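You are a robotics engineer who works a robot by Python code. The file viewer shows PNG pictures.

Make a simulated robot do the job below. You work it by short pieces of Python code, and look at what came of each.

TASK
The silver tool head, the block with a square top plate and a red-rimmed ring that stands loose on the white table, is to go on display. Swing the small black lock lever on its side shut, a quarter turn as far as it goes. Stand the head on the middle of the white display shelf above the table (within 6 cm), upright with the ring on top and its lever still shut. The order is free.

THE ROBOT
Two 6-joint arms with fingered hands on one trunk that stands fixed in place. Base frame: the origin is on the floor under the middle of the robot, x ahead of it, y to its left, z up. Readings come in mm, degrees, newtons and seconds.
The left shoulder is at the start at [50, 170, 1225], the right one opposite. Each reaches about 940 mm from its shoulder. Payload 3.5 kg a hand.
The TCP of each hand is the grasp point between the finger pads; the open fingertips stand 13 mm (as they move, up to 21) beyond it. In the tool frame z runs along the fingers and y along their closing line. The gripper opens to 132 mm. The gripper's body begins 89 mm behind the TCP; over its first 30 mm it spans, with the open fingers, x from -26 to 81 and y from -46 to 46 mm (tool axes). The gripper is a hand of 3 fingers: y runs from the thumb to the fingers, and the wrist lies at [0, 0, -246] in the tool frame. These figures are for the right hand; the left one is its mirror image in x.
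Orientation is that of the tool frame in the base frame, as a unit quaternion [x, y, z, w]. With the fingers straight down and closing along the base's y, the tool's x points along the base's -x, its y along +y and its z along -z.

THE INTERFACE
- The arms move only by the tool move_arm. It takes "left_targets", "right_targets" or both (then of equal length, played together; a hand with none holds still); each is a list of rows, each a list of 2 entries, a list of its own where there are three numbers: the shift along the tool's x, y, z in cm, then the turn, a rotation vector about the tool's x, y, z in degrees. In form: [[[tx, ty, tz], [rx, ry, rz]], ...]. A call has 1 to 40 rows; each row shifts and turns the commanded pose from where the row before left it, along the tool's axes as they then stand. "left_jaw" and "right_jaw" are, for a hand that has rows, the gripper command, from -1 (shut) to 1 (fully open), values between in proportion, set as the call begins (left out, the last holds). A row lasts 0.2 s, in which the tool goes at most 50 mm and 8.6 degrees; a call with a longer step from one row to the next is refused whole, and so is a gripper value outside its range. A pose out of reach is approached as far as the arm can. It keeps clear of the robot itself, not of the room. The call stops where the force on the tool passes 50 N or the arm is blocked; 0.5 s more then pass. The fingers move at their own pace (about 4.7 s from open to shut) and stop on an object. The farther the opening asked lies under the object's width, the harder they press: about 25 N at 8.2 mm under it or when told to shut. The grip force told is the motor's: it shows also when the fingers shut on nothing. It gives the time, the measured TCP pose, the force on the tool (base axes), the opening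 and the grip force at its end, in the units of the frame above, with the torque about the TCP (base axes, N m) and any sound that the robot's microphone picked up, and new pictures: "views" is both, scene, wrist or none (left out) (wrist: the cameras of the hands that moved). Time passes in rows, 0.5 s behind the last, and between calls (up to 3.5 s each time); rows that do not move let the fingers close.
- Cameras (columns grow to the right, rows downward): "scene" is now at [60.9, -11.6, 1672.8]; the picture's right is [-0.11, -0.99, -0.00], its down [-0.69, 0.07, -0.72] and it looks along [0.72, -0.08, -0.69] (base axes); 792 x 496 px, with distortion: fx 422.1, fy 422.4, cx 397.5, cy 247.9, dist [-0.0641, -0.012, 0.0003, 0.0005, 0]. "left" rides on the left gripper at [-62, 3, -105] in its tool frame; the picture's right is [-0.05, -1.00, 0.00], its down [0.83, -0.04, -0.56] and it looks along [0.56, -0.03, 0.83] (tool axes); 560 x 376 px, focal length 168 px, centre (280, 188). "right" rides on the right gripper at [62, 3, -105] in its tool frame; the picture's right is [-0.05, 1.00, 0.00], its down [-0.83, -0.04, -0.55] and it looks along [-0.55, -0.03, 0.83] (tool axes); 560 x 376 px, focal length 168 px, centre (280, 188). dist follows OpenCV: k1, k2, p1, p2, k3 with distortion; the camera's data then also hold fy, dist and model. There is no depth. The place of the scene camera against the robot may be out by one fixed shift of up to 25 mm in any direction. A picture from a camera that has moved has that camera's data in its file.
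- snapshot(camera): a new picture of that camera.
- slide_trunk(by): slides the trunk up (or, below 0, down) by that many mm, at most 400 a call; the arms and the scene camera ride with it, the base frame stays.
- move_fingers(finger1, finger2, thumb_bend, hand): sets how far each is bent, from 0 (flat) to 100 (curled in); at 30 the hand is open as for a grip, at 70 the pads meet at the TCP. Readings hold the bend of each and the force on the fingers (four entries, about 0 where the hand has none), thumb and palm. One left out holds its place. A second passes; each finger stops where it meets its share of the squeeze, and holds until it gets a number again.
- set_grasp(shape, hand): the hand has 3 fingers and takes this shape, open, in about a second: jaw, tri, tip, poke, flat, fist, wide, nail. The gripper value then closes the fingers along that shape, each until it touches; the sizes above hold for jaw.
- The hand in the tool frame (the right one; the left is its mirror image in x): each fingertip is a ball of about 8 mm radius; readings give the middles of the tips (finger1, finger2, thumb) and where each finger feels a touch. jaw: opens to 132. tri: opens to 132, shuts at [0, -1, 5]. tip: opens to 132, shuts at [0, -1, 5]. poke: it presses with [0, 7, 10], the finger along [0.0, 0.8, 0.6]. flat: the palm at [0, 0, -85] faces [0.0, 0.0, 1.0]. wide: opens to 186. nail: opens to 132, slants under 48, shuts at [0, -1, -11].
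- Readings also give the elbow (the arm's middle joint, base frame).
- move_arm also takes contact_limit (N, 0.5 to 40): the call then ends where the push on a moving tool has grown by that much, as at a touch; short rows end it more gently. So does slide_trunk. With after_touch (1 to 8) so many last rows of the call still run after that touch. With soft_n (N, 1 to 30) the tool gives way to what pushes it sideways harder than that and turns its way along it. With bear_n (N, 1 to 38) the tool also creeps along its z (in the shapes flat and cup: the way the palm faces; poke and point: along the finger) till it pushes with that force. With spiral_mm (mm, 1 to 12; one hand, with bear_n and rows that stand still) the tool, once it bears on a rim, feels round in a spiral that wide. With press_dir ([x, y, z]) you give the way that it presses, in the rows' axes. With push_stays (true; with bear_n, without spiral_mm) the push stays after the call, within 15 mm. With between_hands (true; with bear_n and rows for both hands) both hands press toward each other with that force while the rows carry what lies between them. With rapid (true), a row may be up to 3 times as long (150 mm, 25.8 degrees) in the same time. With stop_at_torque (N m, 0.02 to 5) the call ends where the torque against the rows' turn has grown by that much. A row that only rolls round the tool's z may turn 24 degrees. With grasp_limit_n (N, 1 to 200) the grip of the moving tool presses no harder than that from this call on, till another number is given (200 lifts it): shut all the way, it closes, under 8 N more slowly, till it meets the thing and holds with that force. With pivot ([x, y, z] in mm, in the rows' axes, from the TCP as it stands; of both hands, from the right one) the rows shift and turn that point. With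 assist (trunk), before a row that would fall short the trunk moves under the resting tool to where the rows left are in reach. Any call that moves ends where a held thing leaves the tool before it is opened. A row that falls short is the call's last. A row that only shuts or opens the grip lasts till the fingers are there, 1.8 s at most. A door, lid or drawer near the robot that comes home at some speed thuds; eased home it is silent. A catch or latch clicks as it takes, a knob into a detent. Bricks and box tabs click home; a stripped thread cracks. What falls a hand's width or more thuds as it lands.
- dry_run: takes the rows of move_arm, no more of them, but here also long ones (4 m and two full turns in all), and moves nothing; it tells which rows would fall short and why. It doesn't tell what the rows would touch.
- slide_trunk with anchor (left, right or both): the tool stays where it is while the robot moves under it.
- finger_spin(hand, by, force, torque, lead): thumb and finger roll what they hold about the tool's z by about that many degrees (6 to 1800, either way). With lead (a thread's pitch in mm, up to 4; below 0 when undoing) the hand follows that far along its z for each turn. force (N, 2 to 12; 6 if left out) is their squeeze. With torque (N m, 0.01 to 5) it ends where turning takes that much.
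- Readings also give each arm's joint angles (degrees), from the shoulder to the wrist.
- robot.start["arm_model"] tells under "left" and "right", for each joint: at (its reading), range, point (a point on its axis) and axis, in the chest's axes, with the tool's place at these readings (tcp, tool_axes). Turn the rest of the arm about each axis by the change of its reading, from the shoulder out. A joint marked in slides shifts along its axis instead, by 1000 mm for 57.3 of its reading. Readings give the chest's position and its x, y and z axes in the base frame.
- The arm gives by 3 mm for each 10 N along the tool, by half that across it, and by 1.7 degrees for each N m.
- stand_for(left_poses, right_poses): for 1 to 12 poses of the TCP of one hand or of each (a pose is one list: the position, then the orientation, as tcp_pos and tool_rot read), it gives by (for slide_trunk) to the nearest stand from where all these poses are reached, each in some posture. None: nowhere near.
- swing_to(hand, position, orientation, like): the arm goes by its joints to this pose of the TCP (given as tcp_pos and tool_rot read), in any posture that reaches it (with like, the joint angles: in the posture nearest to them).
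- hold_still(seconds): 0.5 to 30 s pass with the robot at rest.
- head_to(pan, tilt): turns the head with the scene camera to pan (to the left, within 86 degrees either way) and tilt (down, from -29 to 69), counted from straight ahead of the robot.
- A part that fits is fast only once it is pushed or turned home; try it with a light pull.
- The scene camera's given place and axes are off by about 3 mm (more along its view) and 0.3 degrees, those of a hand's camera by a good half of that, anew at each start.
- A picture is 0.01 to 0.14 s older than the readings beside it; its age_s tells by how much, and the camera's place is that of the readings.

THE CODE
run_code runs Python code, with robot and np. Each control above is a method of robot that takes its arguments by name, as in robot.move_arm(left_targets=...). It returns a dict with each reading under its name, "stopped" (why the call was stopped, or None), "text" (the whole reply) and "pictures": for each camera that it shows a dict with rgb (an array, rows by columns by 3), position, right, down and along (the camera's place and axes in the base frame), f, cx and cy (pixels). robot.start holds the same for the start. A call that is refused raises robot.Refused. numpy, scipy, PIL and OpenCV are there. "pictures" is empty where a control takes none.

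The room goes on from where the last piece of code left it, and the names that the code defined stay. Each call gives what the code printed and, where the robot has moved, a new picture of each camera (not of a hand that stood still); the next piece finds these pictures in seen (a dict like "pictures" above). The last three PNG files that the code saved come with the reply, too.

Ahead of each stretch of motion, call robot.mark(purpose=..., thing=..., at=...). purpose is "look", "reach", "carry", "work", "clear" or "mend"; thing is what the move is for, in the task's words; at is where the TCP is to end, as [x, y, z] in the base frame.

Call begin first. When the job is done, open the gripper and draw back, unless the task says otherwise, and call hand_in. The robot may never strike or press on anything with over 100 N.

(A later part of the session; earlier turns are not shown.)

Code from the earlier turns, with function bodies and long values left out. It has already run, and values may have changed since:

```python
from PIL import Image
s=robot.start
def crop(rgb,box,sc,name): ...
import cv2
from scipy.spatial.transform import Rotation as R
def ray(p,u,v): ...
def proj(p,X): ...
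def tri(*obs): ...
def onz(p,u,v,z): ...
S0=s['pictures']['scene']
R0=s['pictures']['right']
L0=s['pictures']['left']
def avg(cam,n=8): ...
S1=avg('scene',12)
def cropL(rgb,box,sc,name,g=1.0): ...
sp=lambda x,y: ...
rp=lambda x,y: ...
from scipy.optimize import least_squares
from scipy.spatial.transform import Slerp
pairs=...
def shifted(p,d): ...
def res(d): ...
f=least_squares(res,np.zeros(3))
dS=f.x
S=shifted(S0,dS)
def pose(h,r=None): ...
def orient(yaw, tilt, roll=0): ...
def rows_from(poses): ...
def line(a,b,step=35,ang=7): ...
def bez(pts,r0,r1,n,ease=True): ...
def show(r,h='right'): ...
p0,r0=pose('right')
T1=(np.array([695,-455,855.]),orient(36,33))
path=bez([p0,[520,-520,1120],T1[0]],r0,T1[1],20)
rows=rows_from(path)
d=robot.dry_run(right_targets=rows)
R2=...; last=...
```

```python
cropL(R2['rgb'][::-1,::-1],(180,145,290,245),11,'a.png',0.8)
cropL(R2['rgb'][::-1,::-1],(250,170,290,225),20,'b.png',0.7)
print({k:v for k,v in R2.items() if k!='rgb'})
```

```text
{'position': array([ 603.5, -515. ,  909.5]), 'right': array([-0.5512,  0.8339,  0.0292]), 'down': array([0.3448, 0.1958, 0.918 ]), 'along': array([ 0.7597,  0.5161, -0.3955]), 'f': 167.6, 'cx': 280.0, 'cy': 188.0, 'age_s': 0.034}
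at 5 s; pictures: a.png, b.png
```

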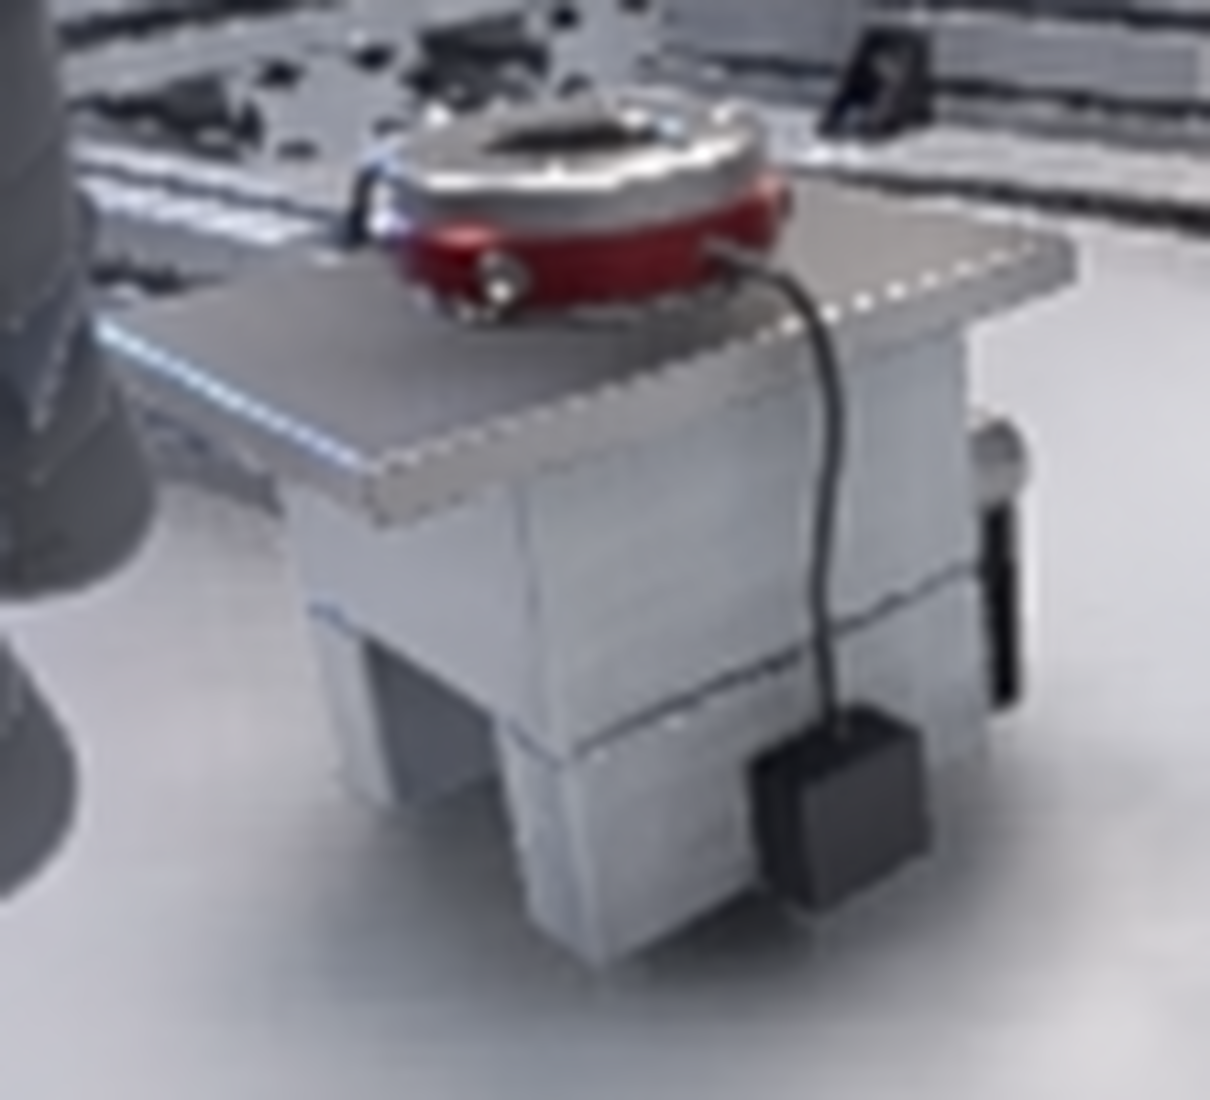

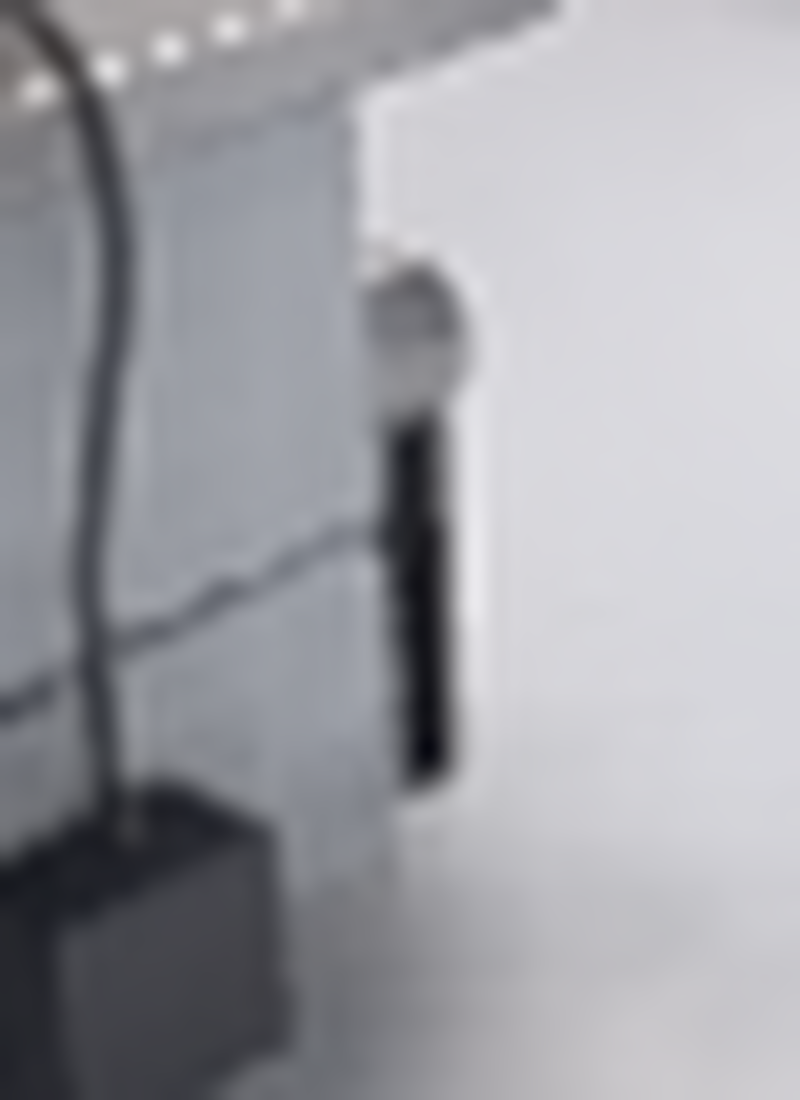

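```python
r2=lambda x,y:(559-(180+x/11-.5),375-(145+y/11-.5))
S=shifted(S0,dS)
print('NR',tri((S,*sp(785,600)),(R0,*rp(450,398)),(R2,*r2(372,468))))
print('FR',tri((S,*sp(728,205)),(R0,*rp(297,710)),(R2,*r2(1072,238))))
print('ring',tri((S,*sp(572,320)),(R0,*rp(565,640)),(R2,*r2(575,135))))
print('foot',tri((S,*sp(690,778)),(R0,*rp(310,245)),(R2,*r2(603,968))))
# model: centre cx,cy, yaw, zt, plate half a,b, ztop, thick, body half a2,b2, ring z, scene shift
def W(x,l):
    c,s_=np.cos(x[2]),np.sin(x[2]);return np.array([x[0]+c*l[0]-s_*l[1],x[1]+s_*l[0]+c*l[1],x[3]+l[2]])
def resm(x):
    a,b,zt,th,a2,b2,zr,zm=x[4:12];Sx=shifted(S0,x[12:15]);r=[]
    obs=[((-a,-b,zt),[(Sx,sp(785,600)),(R0,rp(450,398)),(R2,r2(372,468))]),
     ((a,-b,zt),[(Sx,sp(728,205)),(R0,rp(297,710)),(R2,r2(1072,238))]),
     ((a,b,zt),[(Sx,sp(352,188))]),((-a,b,zt),[(Sx,sp(390,590))]),
     ((-a,-b,zt-th),[(R2,r2(380,528))]),((a,-b,zt-th),[(R2,r2(1075,278))]),
     ((-a2,-b2,0),[(Sx,sp(690,778)),(R0,rp(310,245)),(R2,r2(603,968))]),
     ((-a2,b2,0),[(Sx,sp(355,765)),(R2,r2(345,785))]),
     ((a2,-b2,0),[(R2,r2(988,752))]),
     ((-a2,-b2,zm),[(R2,r2(565,765))]),((-a2,b2,zm),[(R2,r2(308,603))]),((a2,-b2,zm),[(R2,r2(978,565))]),
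     ((0,0,zr),[(Sx,sp(572,320)),(R0,rp(565,640)),(R2,r2(575,135))])]
    for l,oo in obs:
        for P,uv in oo: r+=list(proj(P,W(x,l))[0]-uv)
    r+=list((x[12:15]-dS)/5)
    return r
f=least_squares(resm,[751,-338,-.18,777,48,36,69,6,35,30,88,30,*dS]);HM=f.x
print(np.round(HM,1),np.degrees(HM[2]),np.round(f.fun,1))
def Lc(X):
    c,s_=np.cos(HM[2]),np.sin(HM[2]);d=np.array(X)-[HM[0],HM[1],HM[3]];return np.array([c*d[0]+s_*d[1],-s_*d[0]+c*d[1],d[2]])
for n,q in dict(hub=(998,460),tip=(1003,708),box1=(815,915),box2=(922,735),cab=(830,450)).items():
    o,d=ray(R2,*r2(*q));ol=Lc(o);dl=Lc(o+d)-ol
    print(n,[np.round(ol+dl*(y-ol[1])/dl[1],1).tolist() for y in (-42,-35,-30,-25,-20,-10,0)])
print(Lc(tri((R2,*r2(1003,708)),(R0,*rp(238,460)))[0]),tri((R2,*r2(1003,708)),(R0,*rp(238,460)))[1])
print(Lc(tri((R2,*r2(998,460)),(R0,*rp(290,595)))[0]),tri((R2,*r2(998,460)),(R0,*rp(290,595)))[1])
```

```text
NR (array([ 699. , -366.4,  842.7]), [0.6, 1.2, 0.9])
FR (array([ 794.2, -383. ,  844.3]), [1.3, 2.2, 2.0])
ring (array([ 753.8, -337.9,  861.5]), [1.2, 2.1, 1.9])
foot (array([ 715.6, -366.8,  771.7]), [1.6, 1.4, 0.2])
[ 7.555e+02 -3.365e+02 -2.000e-01  7.677e+02  4.980e+01  3.600e+01
  7.310e+01  6.200e+00  3.250e+01  3.200e+01  9.170e+01  2.920e+01
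 -1.220e+01  6.600e+00 -2.000e-01] -9.158226647237667 [ 0.3  0.2 -0.  -0.2  0.2  0.  -0.6 -0.  -0.3 -0.2 -0.1  0.2 -0.3  0.2
  0.2 -0.2 -0.2  0.2  0.  -0.2 -0.4 -0.2  0.5 -0.5  0.2 -0.4 -0.1 -0.2
 -0.1  0.2  0.   0.2 -0.1  0.   0.2  0.2  0.1 -0.3  0.4  0.2 -0.5 -0.5
 -0.4  0.3  0.3  0.8 -0.1]
hub [[28.1, -42.0, 49.5], [34.8, -35.0, 45.4], [39.5, -30.0, 42.5], [44.2, -25.0, 39.6], [49.0, -20.0, 36.7], [58.4, -10.0, 30.8], [67.9, 0.0, 25.0]]
tip [[26.6, -42.0, 13.5], [33.1, -35.0, 7.8], [37.8, -30.0, 3.8], [42.5, -25.0, -0.3], [47.2, -20.0, -4.3], [56.5, -10.0, -12.4], [65.9, 0.0, -20.5]]
box1 [[-7.8, -42.0, -0.9], [-2.8, -35.0, -7.2], [0.8, -30.0, -11.7], [4.4, -25.0, -16.2], [8.0, -20.0, -20.7], [15.2, -10.0, -29.7], [22.4, 0.0, -38.7]]
box2 [[12.0, -42.0, 16.1], [17.9, -35.0, 10.6], [22.1, -30.0, 6.6], [26.3, -25.0, 2.6], [30.5, -20.0, -1.3], [39.0, -10.0, -9.2], [47.4, 0.0, -17.2]]
cab [[1.4, -42.0, 59.7], [6.8, -35.0, 56.0], [10.7, -30.0, 53.4], [14.6, -25.0, 50.9], [18.5, -20.0, 48.3], [26.3, -10.0, 43.1], [34.0, 0.0, 37.9]]
[ 39.26287325 -28.30017983   2.35348894] [0.1, 0.1]
[ 45.47633346 -25.37393444  39.95348894] [1.3, 1.3]
at 5 s; pictures: none, as the robot has not moved
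```

```python
S=shifted(S0,HM[12:15])
def onplane(P,uv,ax,val):
    o,d=ray(P,*uv);ol=Lc(o);dl=Lc(o+d)-ol
    return np.round(ol+dl*(val-ol[ax])/dl[ax],1)
for q in [(315,260),(290,305),(250,355),(200,420),(170,480),(152,595),(215,540),(215,640),(785,400)]: print(q,onplane(S,sp(*q),0,0))
AM=s['arm_model']
def fk(h,q,chest=np.array([.2,-.8,1225.2])):
    m=AM[h];Rm=np.eye(3);t=np.zeros(3)
    for i in range(7):
        ax=np.array(m['axis'][i],float)
        if not ax.any(): continue
        ax/=np.linalg.norm(ax);d=q[i]-m['at'][i]
        if m['slides'][i]: Ri=np.eye(3);ti=ax*d*1000/57.3
        else:
            Ri=R.from_rotvec(ax*np.radians(d)).as_matrix();pt=np.array(m['point'][i]);ti=pt-Ri@pt
        t=Rm@ti+t;Rm=Rm@Ri
    return Rm@np.array(m['tcp'])+t+chest,R.from_matrix(Rm@np.array(m['tool_axes']).T)
def ik(h,T,q0,chest=np.array([.2,-.8,1225.2])):
    idx=[0,1,3,4,5,6]
    def rs(x):
        q=np.zeros(7);q[idx]=x;p,r=fk(h,q,chest)
        return np.r_[p-T[0],(r*T[1].inv()).as_rotvec()*200]
    f=least_squares(rs,np.array(q0,float)[idx]);q=np.zeros(7);q[idx]=f.x;return q.round(1)
print(fk('right',last['right_joint angles'])[0])
yaw=np.degrees(HM[2])
G=(W(HM,(-15,0,48)),orient(yaw,35))
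print('grasp',G[0],ik('right',G,last['right_joint angles']))
for P,psi in [((450,-60,1240),78),((450,-60,1240),88),((450,-20,1230),85),((450,-100,1240),75),((450,-100,1240),85),((460,-130,1230),80),((440,-160,1230),80)]:
    q=ik('right',(np.array(P,float),orient(psi,35)),[0,110,0,2,30,-100,-160])
    ex=np.array([np.cos(np.radians(psi)),np.sin(np.radians(psi)),0]);ey=np.array([-ex[1],ex[0],0])
    print(P,psi,'R',q)
    for off in (0,10):
      for dy,dx in((-57,62),(3,62),(-27,120)):
        TL=(np.array(P)+ex*dx+ey*dy+[0,0,-35],orient(psi-180+off,90))
        print('     L',off,TL[0].round(),'wrist',(TL[0]-TL[1].apply([0,0,246])).round(),ik('left',TL,[10,90,0,2,80,-100,0]))
for psi in (0,20,40,60):
    print('shelf',psi,ik('right',(np.array([698,-48,1188.]),orient(psi,35)),[0,110,0,8,10,-80,-120]))
```

```text
(315, 260) [  0.   50.6 106.1]
(290, 305) [ 0.  53.6 93.7]
(250, 355) [ 0.  59.3 79.5]
(200, 420) [ 0.  66.5 60.7]
(170, 480) [ 0.  70.2 43.1]
(152, 595) [ 0.  69.8  8.7]
(215, 540) [ 0.  59.5 25.9]
(215, 640) [ 0.  55.9 -4.3]
(785, 400) [  0.  -42.1  72.6]
[ 691.81800268 -453.52763294  859.53844728]
grasp [ 740.73313639 -334.12401763  815.74651106] [ 14.4  69.9   0.   10.7   5.2 -35.1 -98.6]
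(450, -60, 1240) 78 R [   4.4  120.1    0.     0.6   37.3 -110.2 -156. ]
     L 0 [ 519.  -11. 1205.] wrist [ 570.  229. 1205.] [   6.6   87.7    0.     6.    89.2 -108.6   -2.4]
     L 0 [4.600e+02 1.000e+00 1.205e+03] wrist [ 511.  242. 1205.] [   8.9   87.4    0.     2.7   89.  -110.9   -2.7]
     L 0 [ 501.   52. 1205.] wrist [ 553.  292. 1205.] [  13.7   87.7    0.     5.6   88.9 -115.7   -2.6]
     L 10 [ 519.  -11. 1205.] wrist [ 527.  235. 1205.] [  7.8  87.5   0.    3.6  89.5 -99.8  -2.5]
     L 10 [4.600e+02 1.000e+00 1.205e+03] wrist [ 469.  247. 1205.] [  10.5   87.2    0.     0.4   89.3 -102.5   -2.9]
     L 10 [ 501.   52. 1205.] wrist [ 510.  298. 1205.] [  15.6   87.5    0.     3.3   89.2 -107.5   -2.6]
(450, -60, 1240) 88 R [   4.5  118.5    0.     1.8   39.  -114.4 -164.6]
     L 0 [ 509.   -0. 1205.] wrist [ 518.  246. 1205.] [   9.3   87.5    0.     3.1   89.5 -101.2   -2.6]
     L 0 [ 449.    2. 1205.] wrist [ 458.  248. 1205.] [  10.9   87.1    0.    -0.2   89.3 -102.9   -2.9]
     L 0 [ 481.   59. 1205.] wrist [ 490.  305. 1205.] [  17.1   87.4    0.     2.4   89.1 -109.1   -2.7]
     L 10 [ 509.   -0. 1205.] wrist [ 475.  244. 1205.] [  9.9  87.2   0.    0.7  89.9 -91.9  -2.8]
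     L 10 [ 449.    2. 1205.] wrist [ 415.  246. 1205.] [ 11.8  86.8   0.   -2.6  89.8 -93.8  -3.2]
     L 10 [ 481.   59. 1205.] wrist [ 447.  303. 1205.] [  18.5   87.1    0.    -0.    89.4 -100.5   -2.9]
(450, -20, 1230) 85 R [  -1.3  117.9    0.     1.1   37.1 -109.1 -158.3]
     L 0 [ 512.   37. 1195.] wrist [ 534.  282. 1195.] [  13.1   86.4    0.     4.5   88.8 -108.    -3.7]
     L 0 [ 452.   42. 1195.] wrist [ 474.  287. 1195.] [  15.5   86.     0.     1.2   88.5 -110.4   -4.3]
     L 0 [ 487.   97. 1195.] wrist [ 509.  342. 1195.] [  20.6   86.4    0.     4.1   88.2 -115.6   -4. ]
     L 10 [ 512.   37. 1195.] wrist [ 491.  282. 1195.] [ 14.3  86.1   0.    2.1  89.3 -99.3  -3.9]
     L 10 [ 452.   42. 1195.] wrist [ 431.  287. 1195.] [  17.1   85.6    0.    -1.1   89.  -102.1   -4.5]
     L 10 [ 487.   97. 1195.] wrist [ 466.  342. 1195.] [  22.5   86.1    0.     1.8   88.7 -107.5   -4.1]
(450, -100, 1240) 75 R [  10.4  120.2    0.     0.5   38.1 -111.9 -158.1]
     L 0 [ 521.  -55. 1205.] wrist [ 585.  183. 1205.] [   1.4   87.7    0.     6.6   89.3 -106.4   -2.3]
     L 0 [ 463.  -39. 1205.] wrist [ 527.  198. 1205.] [   3.5   87.5    0.     3.4   89.1 -108.4   -2.6]
     L 0 [ 507.    9. 1205.] wrist [ 571.  247. 1205.] [   8.4   87.7    0.     6.2   89.  -113.4   -2.5]
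     L 10 [ 521.  -55. 1205.] wrist [ 543.  190. 1205.] [  2.4  87.5   0.    4.2  89.7 -97.4  -2.4]
     L 10 [ 463.  -39. 1205.] wrist [ 485.  206. 1205.] [  4.8  87.2   0.    1.   89.5 -99.7  -2.8]
     L 10 [ 507.    9. 1205.] wrist [ 529.  254. 1205.] [  10.    87.5    0.     3.8   89.3 -105.    -2.5]
(450, -100, 1240) 85 R [  10.3  118.6    0.     1.7   39.5 -116.1 -166.6]
     L 0 [ 512.  -43. 1205.] wrist [ 534.  202. 1205.] [  3.8  87.5   0.    3.8  89.6 -98.8  -2.5]
     L 0 [ 452.  -38. 1205.] wrist [ 474.  207. 1205.] [   5.1   87.2    0.     0.4   89.5 -100.1   -2.8]
     L 0 [ 487.   17. 1205.] wrist [ 509.  262. 1205.] [  11.4   87.4    0.     2.8   89.2 -106.4   -2.7]
     L 10 [ 512.  -43. 1205.] wrist [ 491.  202. 1205.] [  4.2  87.3   0.    1.3  90.  -89.2  -2.7]
     L 10 [ 452.  -38. 1205.] wrist [ 431.  207. 1205.] [  5.6  86.9   0.   -2.1  89.9 -90.6  -3.1]
     L 10 [ 487.   17. 1205.] wrist [ 466.  262. 1205.] [ 12.6  87.2   0.    0.4  89.6 -97.5  -2.8]
(460, -130, 1230) 80 R [  14.4  117.3    0.     1.6   39.  -114.5 -166.8]
     L 0 [ 527.  -79. 1195.] wrist [ 570.  163. 1195.] [ -0.7  86.6   0.    5.8  89.4 -99.3  -3.4]
     L 0 [ 468.  -68. 1195.] wrist [ 511.  174. 1195.] [   0.5   86.1    0.     2.4   89.3 -100.5   -3.9]
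     L 0 [ 507.  -17. 1195.] wrist [ 550.  226. 1195.] [   6.4   86.5    0.     4.9   88.9 -106.4   -3.7]
     L 10 [ 527.  -79. 1195.] wrist [ 527.  167. 1195.] [ -0.3  86.3   0.    3.4  90.  -89.7  -3.7]
     L 10 [ 468.  -68. 1195.] wrist [ 468.  178. 1195.] [  1.1  85.7   0.   -0.   89.9 -91.1  -4.2]
     L 10 [ 507.  -17. 1195.] wrist [ 507.  229. 1195.] [  7.5  86.1   0.    2.5  89.5 -97.4  -3.9]
(440, -160, 1230) 80 R [  19.4  117.9    0.     1.1   39.8 -117.8 -170.2]
     L 0 [ 507. -109. 1195.] wrist [ 550.  133. 1195.] [ -4.1  86.4   0.    4.7  89.6 -95.9  -3.5]
     L 0 [ 448.  -98. 1195.] wrist [ 491.  144. 1195.] [ -3.3  86.    0.    1.3  89.5 -96.7  -4. ]
     L 0 [ 487.  -47. 1195.] wrist [ 530.  196. 1195.] [   3.1   86.3    0.     3.6   89.1 -103.1   -3.8]
     L 10 [ 507. -109. 1195.] wrist [ 507.  137. 1195.] [ -4.   86.1   0.    2.3  90.2 -86.   -3.9]
     L 10 [ 448.  -98. 1195.] wrist [ 448.  148. 1195.] [ -3.1  85.5   0.   -1.1  90.2 -86.9  -4.4]
     L 10 [ 487.  -47. 1195.] wrist [ 487.  199. 1195.] [  3.9  85.9   0.    1.2  89.7 -93.9  -4. ]
shelf 0 [-13.5 107.4   0.    7.3  -8.  -73.3 -76.5]
shelf 20 [  -8.1  107.4    0.     7.2    7.1  -73.2 -101.8]
shelf 40 [  -3.3  106.8    0.     8.3   20.5  -78.3 -125.7]
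shelf 60 [   0.   105.8    0.    10.3   29.9  -87.  -146.6]
at 5 s; pictures: none, as the robot has not moved
```

```python
G=(W(HM,(-15,0,48)),orient(yaw,35))
PG=(G[0]-G[1].apply([0,0,75]),G[1])
p0,r0=pose('right')
path=bez([p0,[665,-385,900],PG[0]],r0,PG[1],10)
rows=rows_from(path)
d=robot.dry_run(right_targets=rows);print(d['text'])
if 'every row' in d['text']:
    robot.mark(purpose='reach',thing='silver tool head',at=G[0].round().tolist())
    last=robot.move_arm(right_targets=rows,right_jaw=0.31);show(last);print(PG[0],PG[1].as_quat())
    R3=avg('right',8);S3=avg('scene',4)
def edges(x):
    a,b,zt,th,a2,b2,zr,zm=x[4:12];E=[]
    def box(a0,a1,b0,b1,z0,z1):
        c=[(a0,b0),(a1,b0),(a1,b1),(a0,b1)]
        for i in range(4):
            p,q=c[i],c[(i+1)%4];E.extend([((*p,z0),(*q,z0)),((*p,z1),(*q,z1)),((*p,z0),(*p,z1))])
    box(-a,a,-b,b,zt-th,zt);box(-a2,a2,-b2,b2,0,zt-th);return E
def overlay(P,toW,box,sc,name,flip=False,g=0.8,E=None,pts=[]):
    a=np.clip(np.asarray(P['rgb'],float)/255,0,1)**g*255
    a=a[box[1]:box[3],box[0]:box[2]].astype(np.float32)
    a=np.clip(cv2.resize(a,None,fx=sc,fy=sc,interpolation=cv2.INTER_LANCZOS4),0,255).astype(np.uint8).copy()
    px=lambda X:tuple(int(round(v)) for v in (proj(P,X)[0]+.5-box[:2])*sc)
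    for p,q in (edges(HM) if E is None else E): cv2.line(a,px(toW(p)),px(toW(q)),(0,255,0),1)
    for X in pts: cv2.circle(a,px(X),4,(255,255,0),1)
    Image.fromarray(a[::-1,::-1] if flip else a).save(name)
overlay(R3,lambda l:W(HM,l),(180,90,380,250),6,'a.png',True)
cropL(R3['rgb'][::-1,::-1],(180,126,380,286),6,'b.png',0.8)
```

```text
every row is in reach
right fingertips at the last pose, as now bent (base frame): [[703.0, -252.0, 866.0], [722.0, -255.0, 880.0], [689.0, -401.0, 874.0]]
stopped None
  tcp_pos [698.1, -325.6, 878.1]
  tool_rot [0.073, 0.951, -0.023, 0.3]
  wrist_force [0.4, 0.1, 0.0]
  ft_torque [0.04, 0.0, 0.0]
  grip_width 85.5
  finger_force 0.0
  finger forces [0.0, 0.0, 0.0, 0.0, 0.0, 0.0]
  fingertips [[12.1, 51.5, 5.5], [-12.1, 51.0, 6.0], [0.3, -52.4, 4.5]]
  joint angles [14.8, 74.6, 0.0, 7.1, 5.3, -39.8, -99.0]
  chest [0.6, -0.4, 1225.2]
  > right joints allow a turn about the tool's z of: [270.0, -70.0]
[ 698.2632756  -327.2771737   877.18291438] [ 0.07614052  0.95067273 -0.02400701  0.29974596]
at 8 s; pictures: scene, right, a.png, b.png
```

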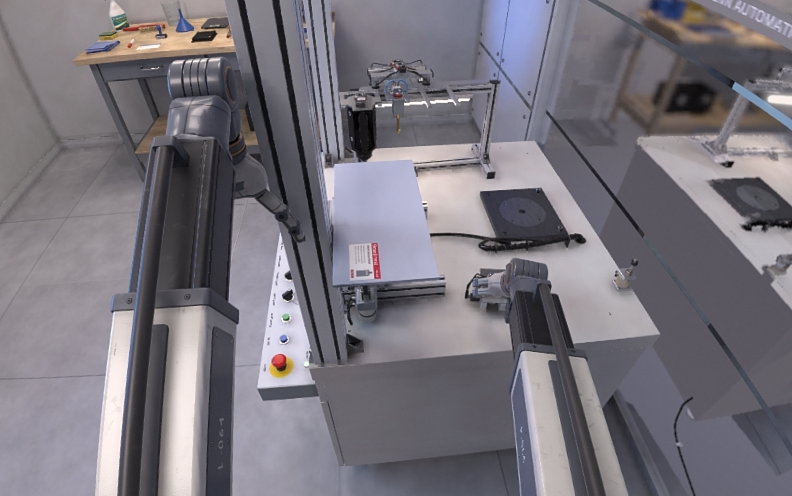

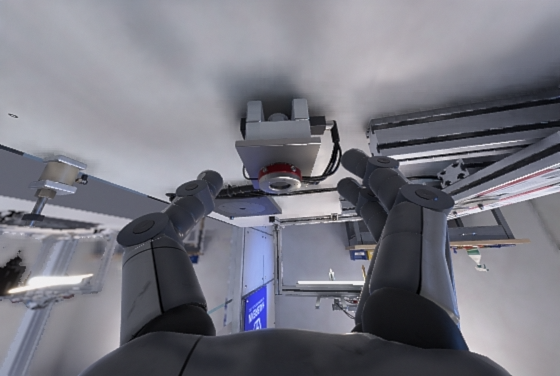

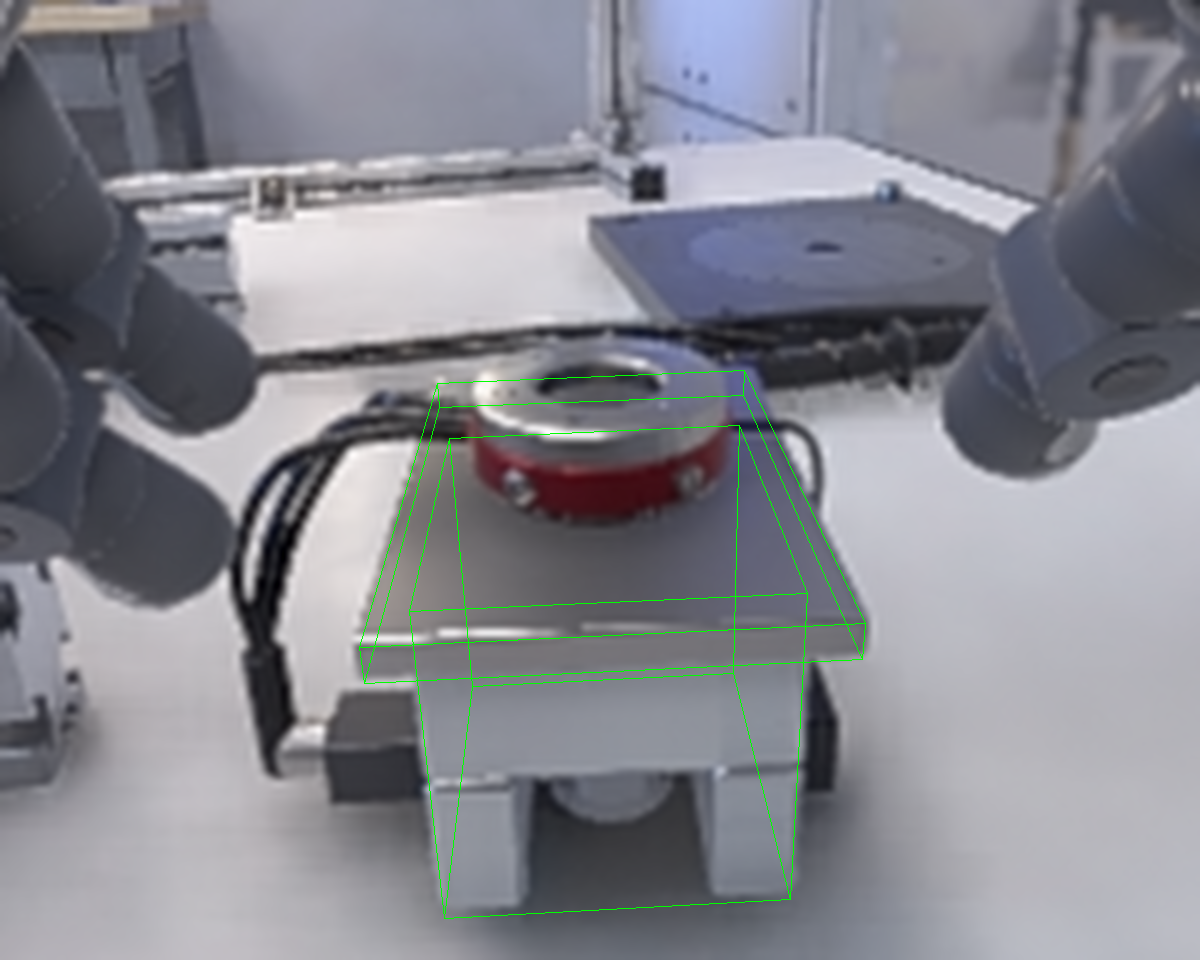

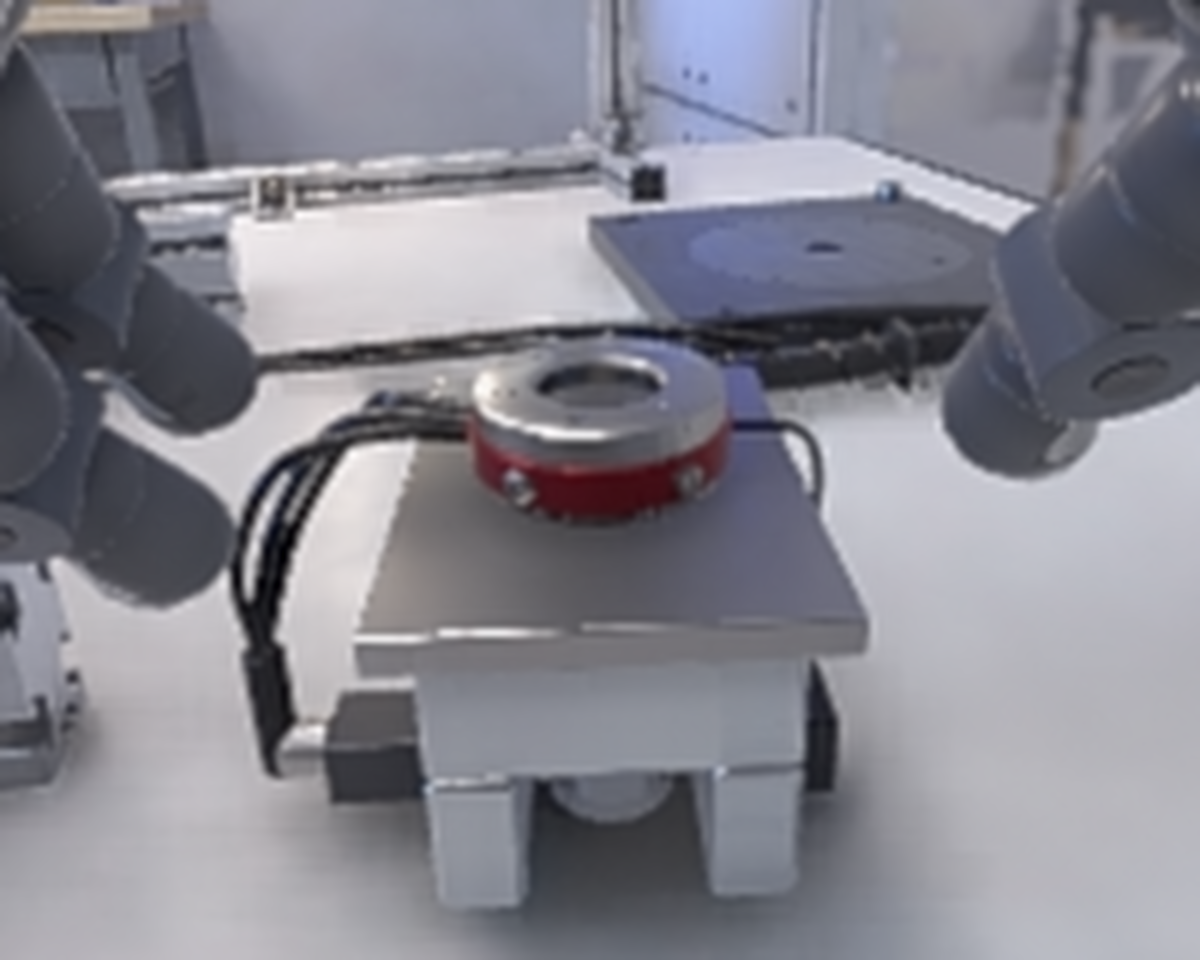

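```python
r3=lambda x,y:(559-(180+x/6-.5),375-(126+y/6-.5))
def resm2(x):
    a,b,zt,th,a2,b2,zr,zm=x[4:12];r=list(resm(x))
    for l,uv in [((-a,b,zt),(356,638)),((-a,-b,zt),(868,617)),((-a,b,zt-th),(359,676)),((-a,-b,zt-th),(865,652)),((a,-b,zt),(750,365)),
        ((-a2,b2,0),(439,910)),((-a2,-b2,0),(796,892)),((-a2,b2,zm),(426,788)),((-a2,-b2,zm),(804,768)),((0,0,zr),(600,383))]:
        r+=list(proj(R3,W(x,l))[0]-r3(*uv))
    return r
f=least_squares(resm2,HM);HM=f.x;yaw=np.degrees(HM[2]);np.set_printoptions(suppress=True)
print(HM.round(1),yaw,np.abs(f.fun).max());S=shifted(S0,HM[12:15])
for n,a,b in [('near cable bend',(250,355),(285,460)),('far cable',(315,260),(378,398)),('conn top',(168,497),(263,648)),('conn bot',(152,600),(275,772)),('sol top far',(215,538),(340,692)),('sol bot near',(215,640),(332,802))]:
    X,e=tri((S,*sp(*a)),(R3,*r3(*b)));print(n,Lc(X).round(1),e)
X,e=tri((R2,*r2(795,290)),(R3,*r3(800,432)));print('right cable',Lc(X).round(1),e)
X,e=tri((R2,*r2(815,915)),(R3,*r3(834,790)));print('right box',Lc(X).round(1),e)
```

```text
[ 755.4 -336.7   -0.2  768.6   49.3   36.5   73.1    6.4   31.9   32.8
   91.    29.1  -11.9    6.3    0.2] -9.551486120452916 1.0217261991363387
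near cable bend [ 1.6 59.  77.3] [0.0, 0.0]
far cable [24.6 45.4 79.6] [0.0, 0.0]
conn top [ 2.1 69.6 35.2] [0.0, 0.0]
conn bot [-1.4 69.9  7.4] [0.7, 0.7]
sol top far [ 8.  57.7 18. ] [0.8, 0.8]
sol bot near [-7.3 57.5  3.9] [0.3, 0.3]
right cable [  2.2 -37.7  78. ] [0.6, 0.6]
right box [ -9.6 -45.6   2.1] [0.6, 0.6]
at 8 s; pictures: none, as the robot has not moved
```

```python
G=(W(HM,(-14,0,47.5)),orient(yaw,35))
robot.mark(purpose='reach',thing='silver tool head',at=G[0].round().tolist())
last=robot.move_arm(right_targets=rows_from(line(pose('right'),G,step=12)),contact_limit=6);show(last);print(G[0])
if not last['stopped']:
    last=robot.move_arm(right_targets=[[[0,0,0],[0,0,0]]]*3,right_jaw=-1);show(last)
R4=avg('right',6)
overlay(R4,lambda l:W(HM,l),(140,100,420,340),4,'a.png',True)
```

```text
stopped None
  tcp_pos [742.0, -335.4, 814.5]
  tool_rot [0.082, 0.95, -0.026, 0.299]
  wrist_force [0.0, 0.5, -0.2]
  ft_torque [-0.02, -0.02, 0.0]
  grip_width 85.5
  finger_force 0.0
  finger forces [0.0, 0.1, 0.0, 0.0, 0.0, 0.0]
  fingertips [[12.1, 51.5, 5.5], [-12.1, 51.0, 6.0], [0.3, -52.4, 4.5]]
  joint angles [14.5, 70.1, 0.0, 10.6, 4.7, -35.3, -97.7]
  chest [0.7, -0.4, 1225.1]
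  > right joints allow a turn about the tool's z of: [270.0, -70.0]
[ 741.56955287 -334.38306704  816.13840382]
stopped None
  tcp_pos [742.0, -335.5, 814.2]
  tool_rot [0.082, 0.95, -0.025, 0.299]
  wrist_force [1.3, -0.8, 0.0]
  ft_torque [0.04, -0.06, 0.0]
  grip_width 59.7
  finger_force 24.5
  finger forces [12.2, 11.5, 0.0, 0.0, 24.0, 0.1]
  fingertips [[12.4, 40.0, 5.3], [-12.0, 40.1, 5.3], [-0.4, -36.9, 4.6]]
  joint angles [14.5, 70.0, 0.0, 10.6, 4.9, -35.3, -97.8]
  chest [0.3, -1.4, 1224.9]
  > right joints allow a turn about the tool's z of: [270.0, -70.0]
at 13 s; pictures: scene, right, a.png
```

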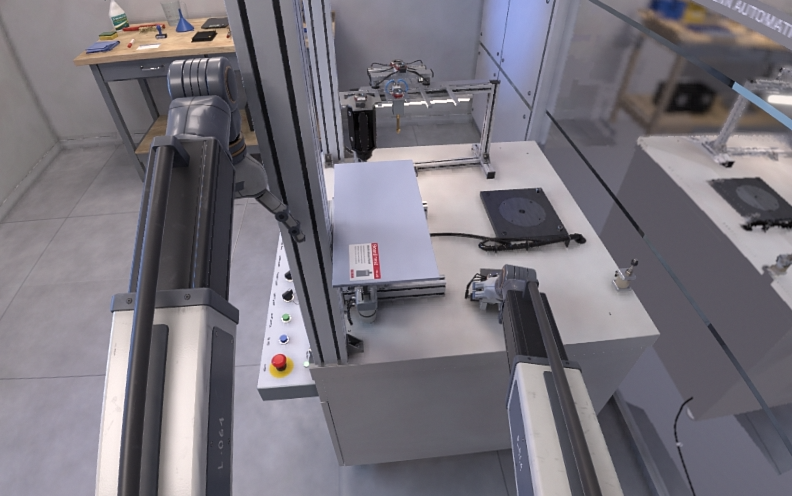

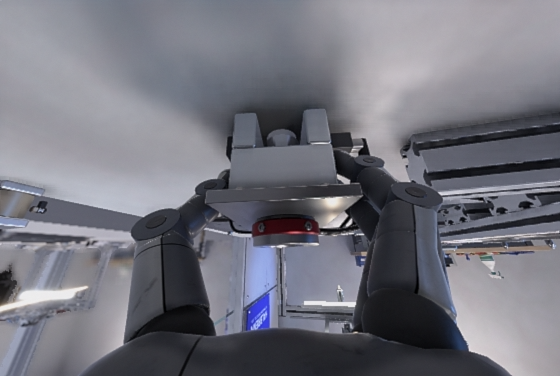

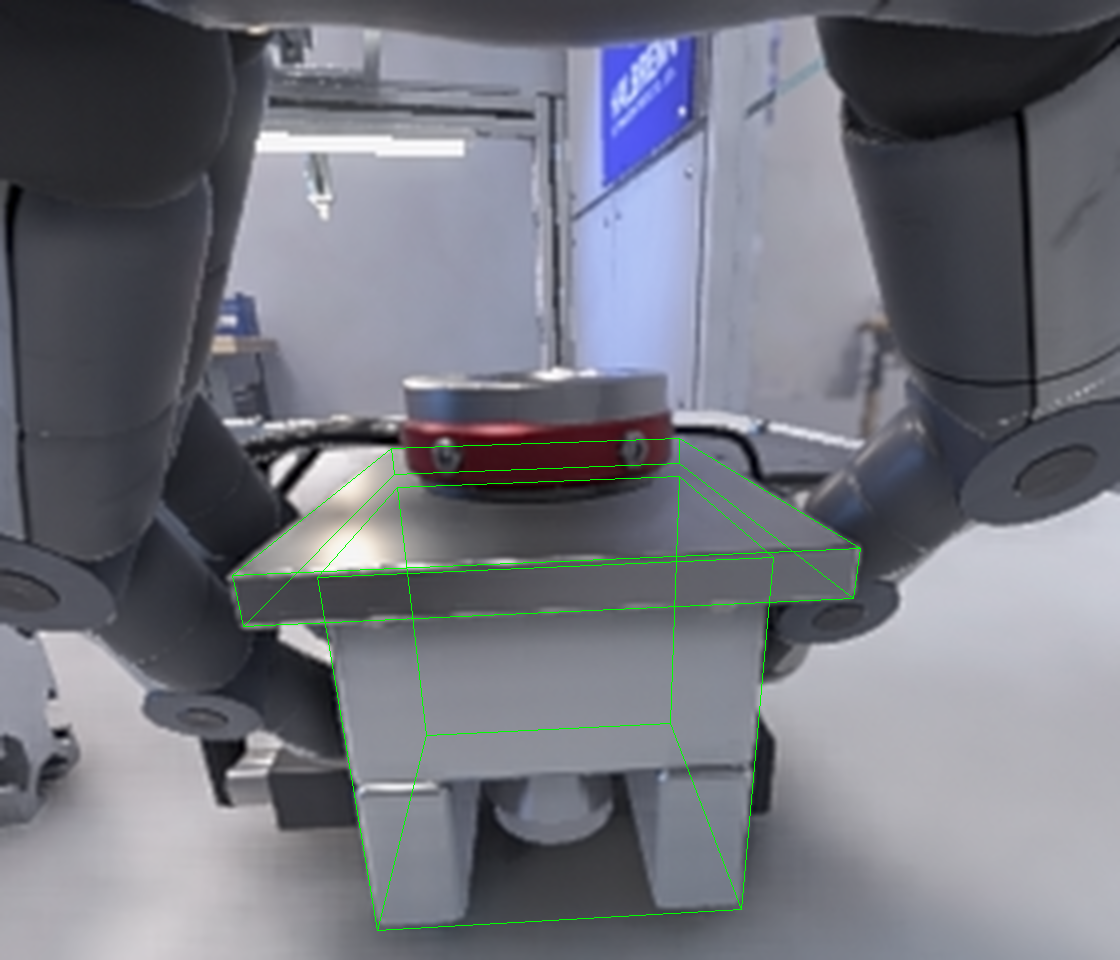

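```python
pg,rg=pose('right')
Rh0=R.from_euler('z',HM[2]);ph0=np.array([HM[0],HM[1],HM[3]])
rel=(rg.inv().apply(ph0-pg),rg.inv()*Rh0)
def headpose(r=None):
    p,q=pose('right',r);return p+q.apply(rel[0]),q*rel[1]
def toWf(H): return lambda l:H[0]+H[1].apply(np.array(l,float))
robot.mark(purpose='carry',thing='silver tool head',at=[450,-60,1240])
last=robot.move_arm(right_targets=rows_from([(pg+np.array([-x,0,z]),rg) for x,z in [(0,0),(0,5),(0,15),(3,32),(8,55)]]));show(last)
R5=avg('right',6)
overlay(R5,toWf(headpose()),(140,100,420,340),4,'a.png',True)
```

```text
stopped None
  tcp_pos [733.3, -335.5, 869.6]
  tool_rot [0.081, 0.951, -0.025, 0.296]
  wrist_force [-0.1, 0.0, -9.5]
  ft_torque [-0.02, 0.14, -0.01]
  grip_width 59.8
  finger_force 25.1
  finger forces [12.6, 11.3, 0.0, 0.0, 23.9, 0.0]
  fingertips [[12.4, 40.0, 5.3], [-12.0, 40.1, 5.3], [-0.4, -36.9, 4.6]]
  joint angles [14.6, 75.0, 0.0, 9.2, 4.2, -40.5, -97.2]
  chest [2.3, -0.8, 1224.0]
  > right joints allow a turn about the tool's z of: [270.0, -70.0]
at 14 s; pictures: scene, right, a.png
```

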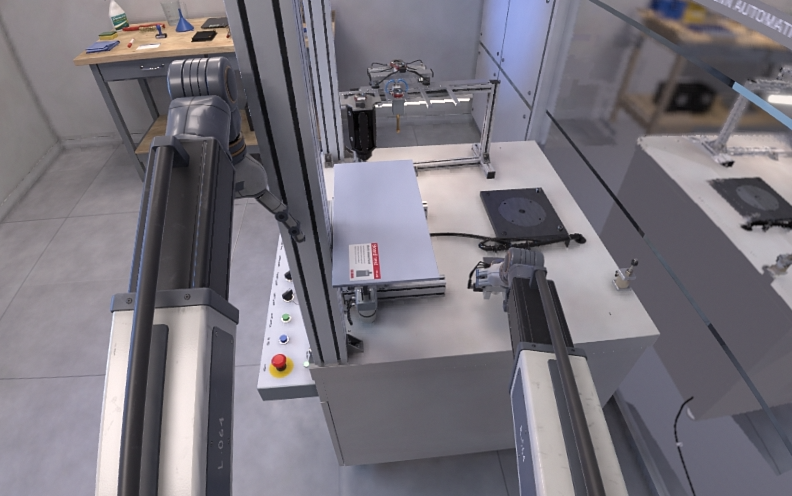

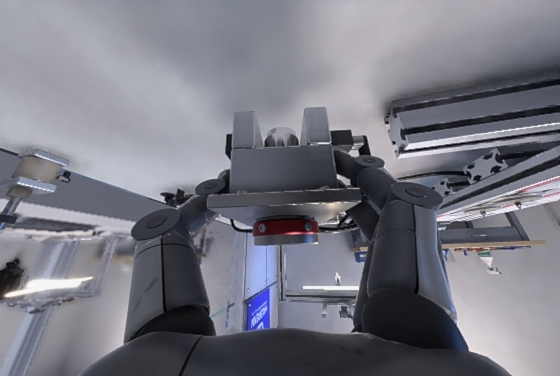

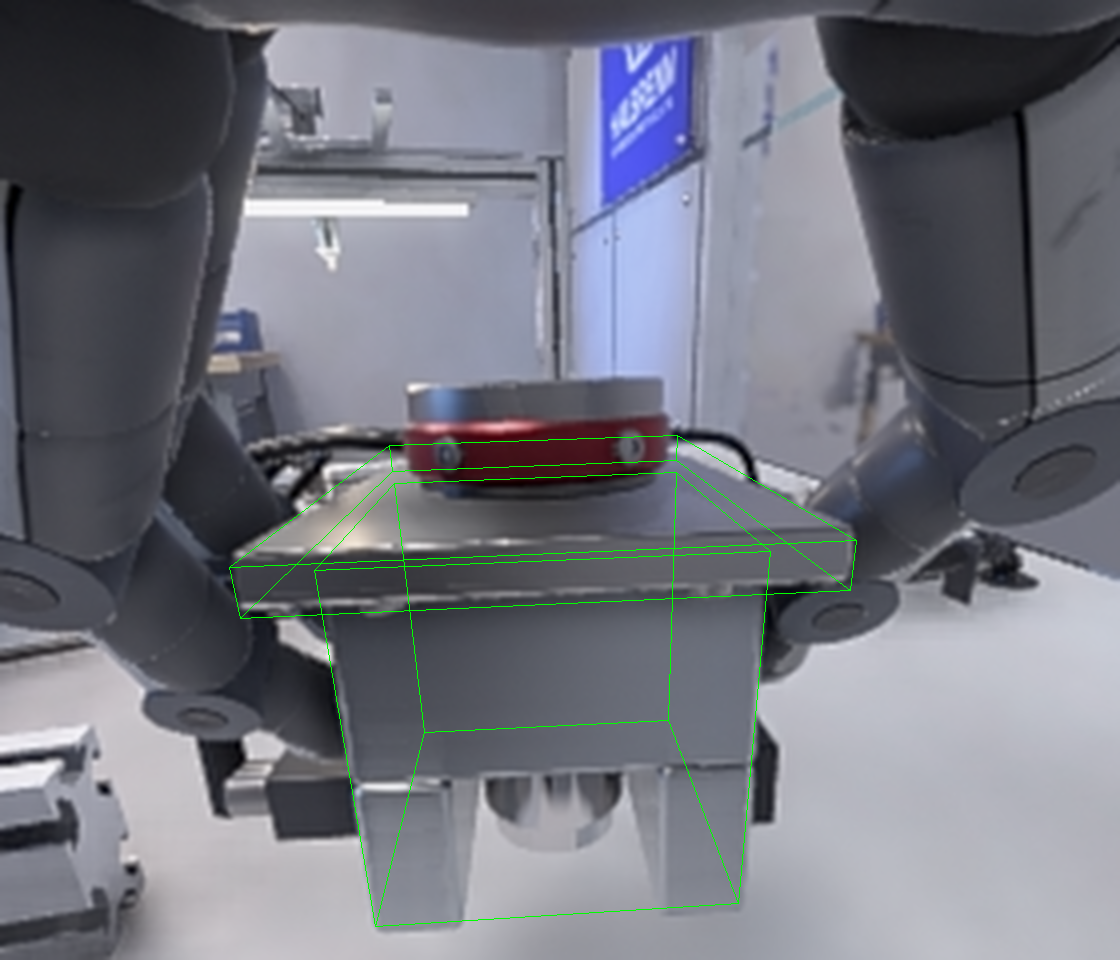

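```python
r=robot.snapshot(camera='right');print(r['text'][:300]);R6=avg('right',6)
def flow(A,B,box):
    a=cv2.cvtColor(np.asarray(A['rgb']).astype(np.float32),cv2.COLOR_RGB2GRAY)[box[1]:box[3],box[0]:box[2]]
    b=cv2.cvtColor(np.asarray(B['rgb']).astype(np.float32),cv2.COLOR_RGB2GRAY)[box[1]:box[3],box[0]:box[2]]
    w=np.eye(2,3,dtype=np.float32)
    try: return cv2.findTransformECC(a,b,w,cv2.MOTION_TRANSLATION)[1][:,2].round(2)
    except Exception as e: return None
for n,A,B in [('4-5',R4,R5),('5-seen',R5,seen['right']),('5-6',R5,R6)]:
    print(n,flow(A,B,(240,175,330,205)),flow(A,B,(250,228,320,250)),flow(A,B,(235,135,330,155)))
cropL(R6['rgb'][::-1,::-1],(180,110,380,280),6,'b.png',0.8)
```

```text
taken
4-5 [-2.58  4.89] [0.31 0.11] None
5-seen [0.01 0.  ] [-0.  0.] [0. 0.]
5-6 [0. 0.] [-0.01 -0.  ] [-0.  0.]
at 14 s; pictures: b.png
```

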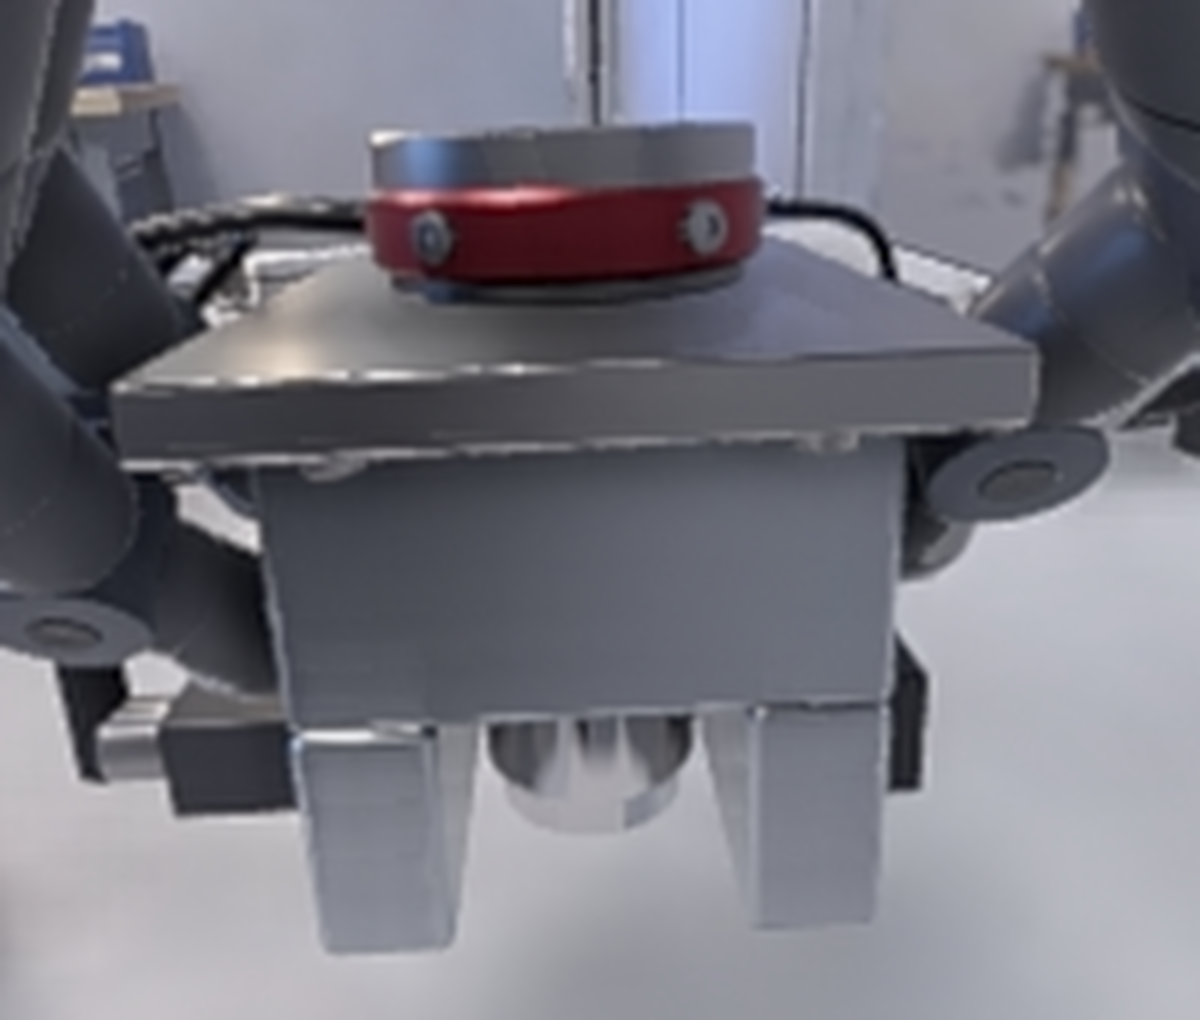

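```python
last=robot.hold_still(seconds=2);show(last)
R7=avg('right',6)
print(flow(R6,R7,(240,175,330,205)),flow(R6,R7,(250,228,320,250)),flow(R6,R7,(235,135,330,155)))
a,b,zt,th,a2,b2,zr,zm=HM[4:12]
def pnp(obs,H0):
    def rs(x):
        H=(H0[0]+x[:3],H0[1]*R.from_rotvec(x[3:]));w=toWf(H)
        return np.concatenate([proj(P,w(l))[0]-uv for P,l,uv in obs])
    f=least_squares(rs,np.zeros(6));x=f.x
    return (H0[0]+x[:3],H0[1]*R.from_rotvec(x[3:])),f.fun.round(1)
r6=lambda x,y:(559-(180+x/6-.5),375-(110+y/6-.5))
obsR=[((-a,b,zt),r6(110,385)),((-a,-b,zt),r6(1038,347)),((-a,b,zt-th),r6(120,466)),((-a,-b,zt-th),r6(1033,424)),((-a2,b2,0),r6(325,954)),((-a2,-b2,0),r6(874,924)),((-a2,b2,zm),r6(292,735)),((-a2,-b2,zm),r6(888,703))]
H,e=pnp([(R6,l,uv) for l,uv in obsR],headpose());print(H[0],H[1].as_euler('ZYX',degrees=True),e)
```

```text
stopped None
  tcp_pos [733.5, -335.5, 869.2]
  tool_rot [0.081, 0.951, -0.025, 0.296]
  wrist_force [-0.3, 1.0, -9.2]
  ft_torque [0.03, 0.16, -0.02]
  grip_width 59.8
  finger_force 24.7
  finger forces [12.6, 11.5, 0.0, 0.1, 23.9, 0.0]
  fingertips [[12.4, 40.0, 5.3], [-12.0, 40.1, 5.3], [-0.4, -36.9, 4.6]]
  joint angles [14.6, 74.9, 0.0, 9.2, 4.2, -40.4, -97.2]
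  chest [2.3, -0.8, 1224.0]
[ 0.51 -0.05] [-0. -0.] [-0.01  0.02]
[ 744.75104937 -336.93220075  823.26794217] [-10.04620185   2.70886987  -0.27793837] [ 0.3 -0.2 -0.2  0.1 -0.6  0.4  0.4  0.1  0.3  0.5 -0.3  0.7  0.4 -0.7
 -0.4 -0.9]
at 16 s; pictures: scene
```

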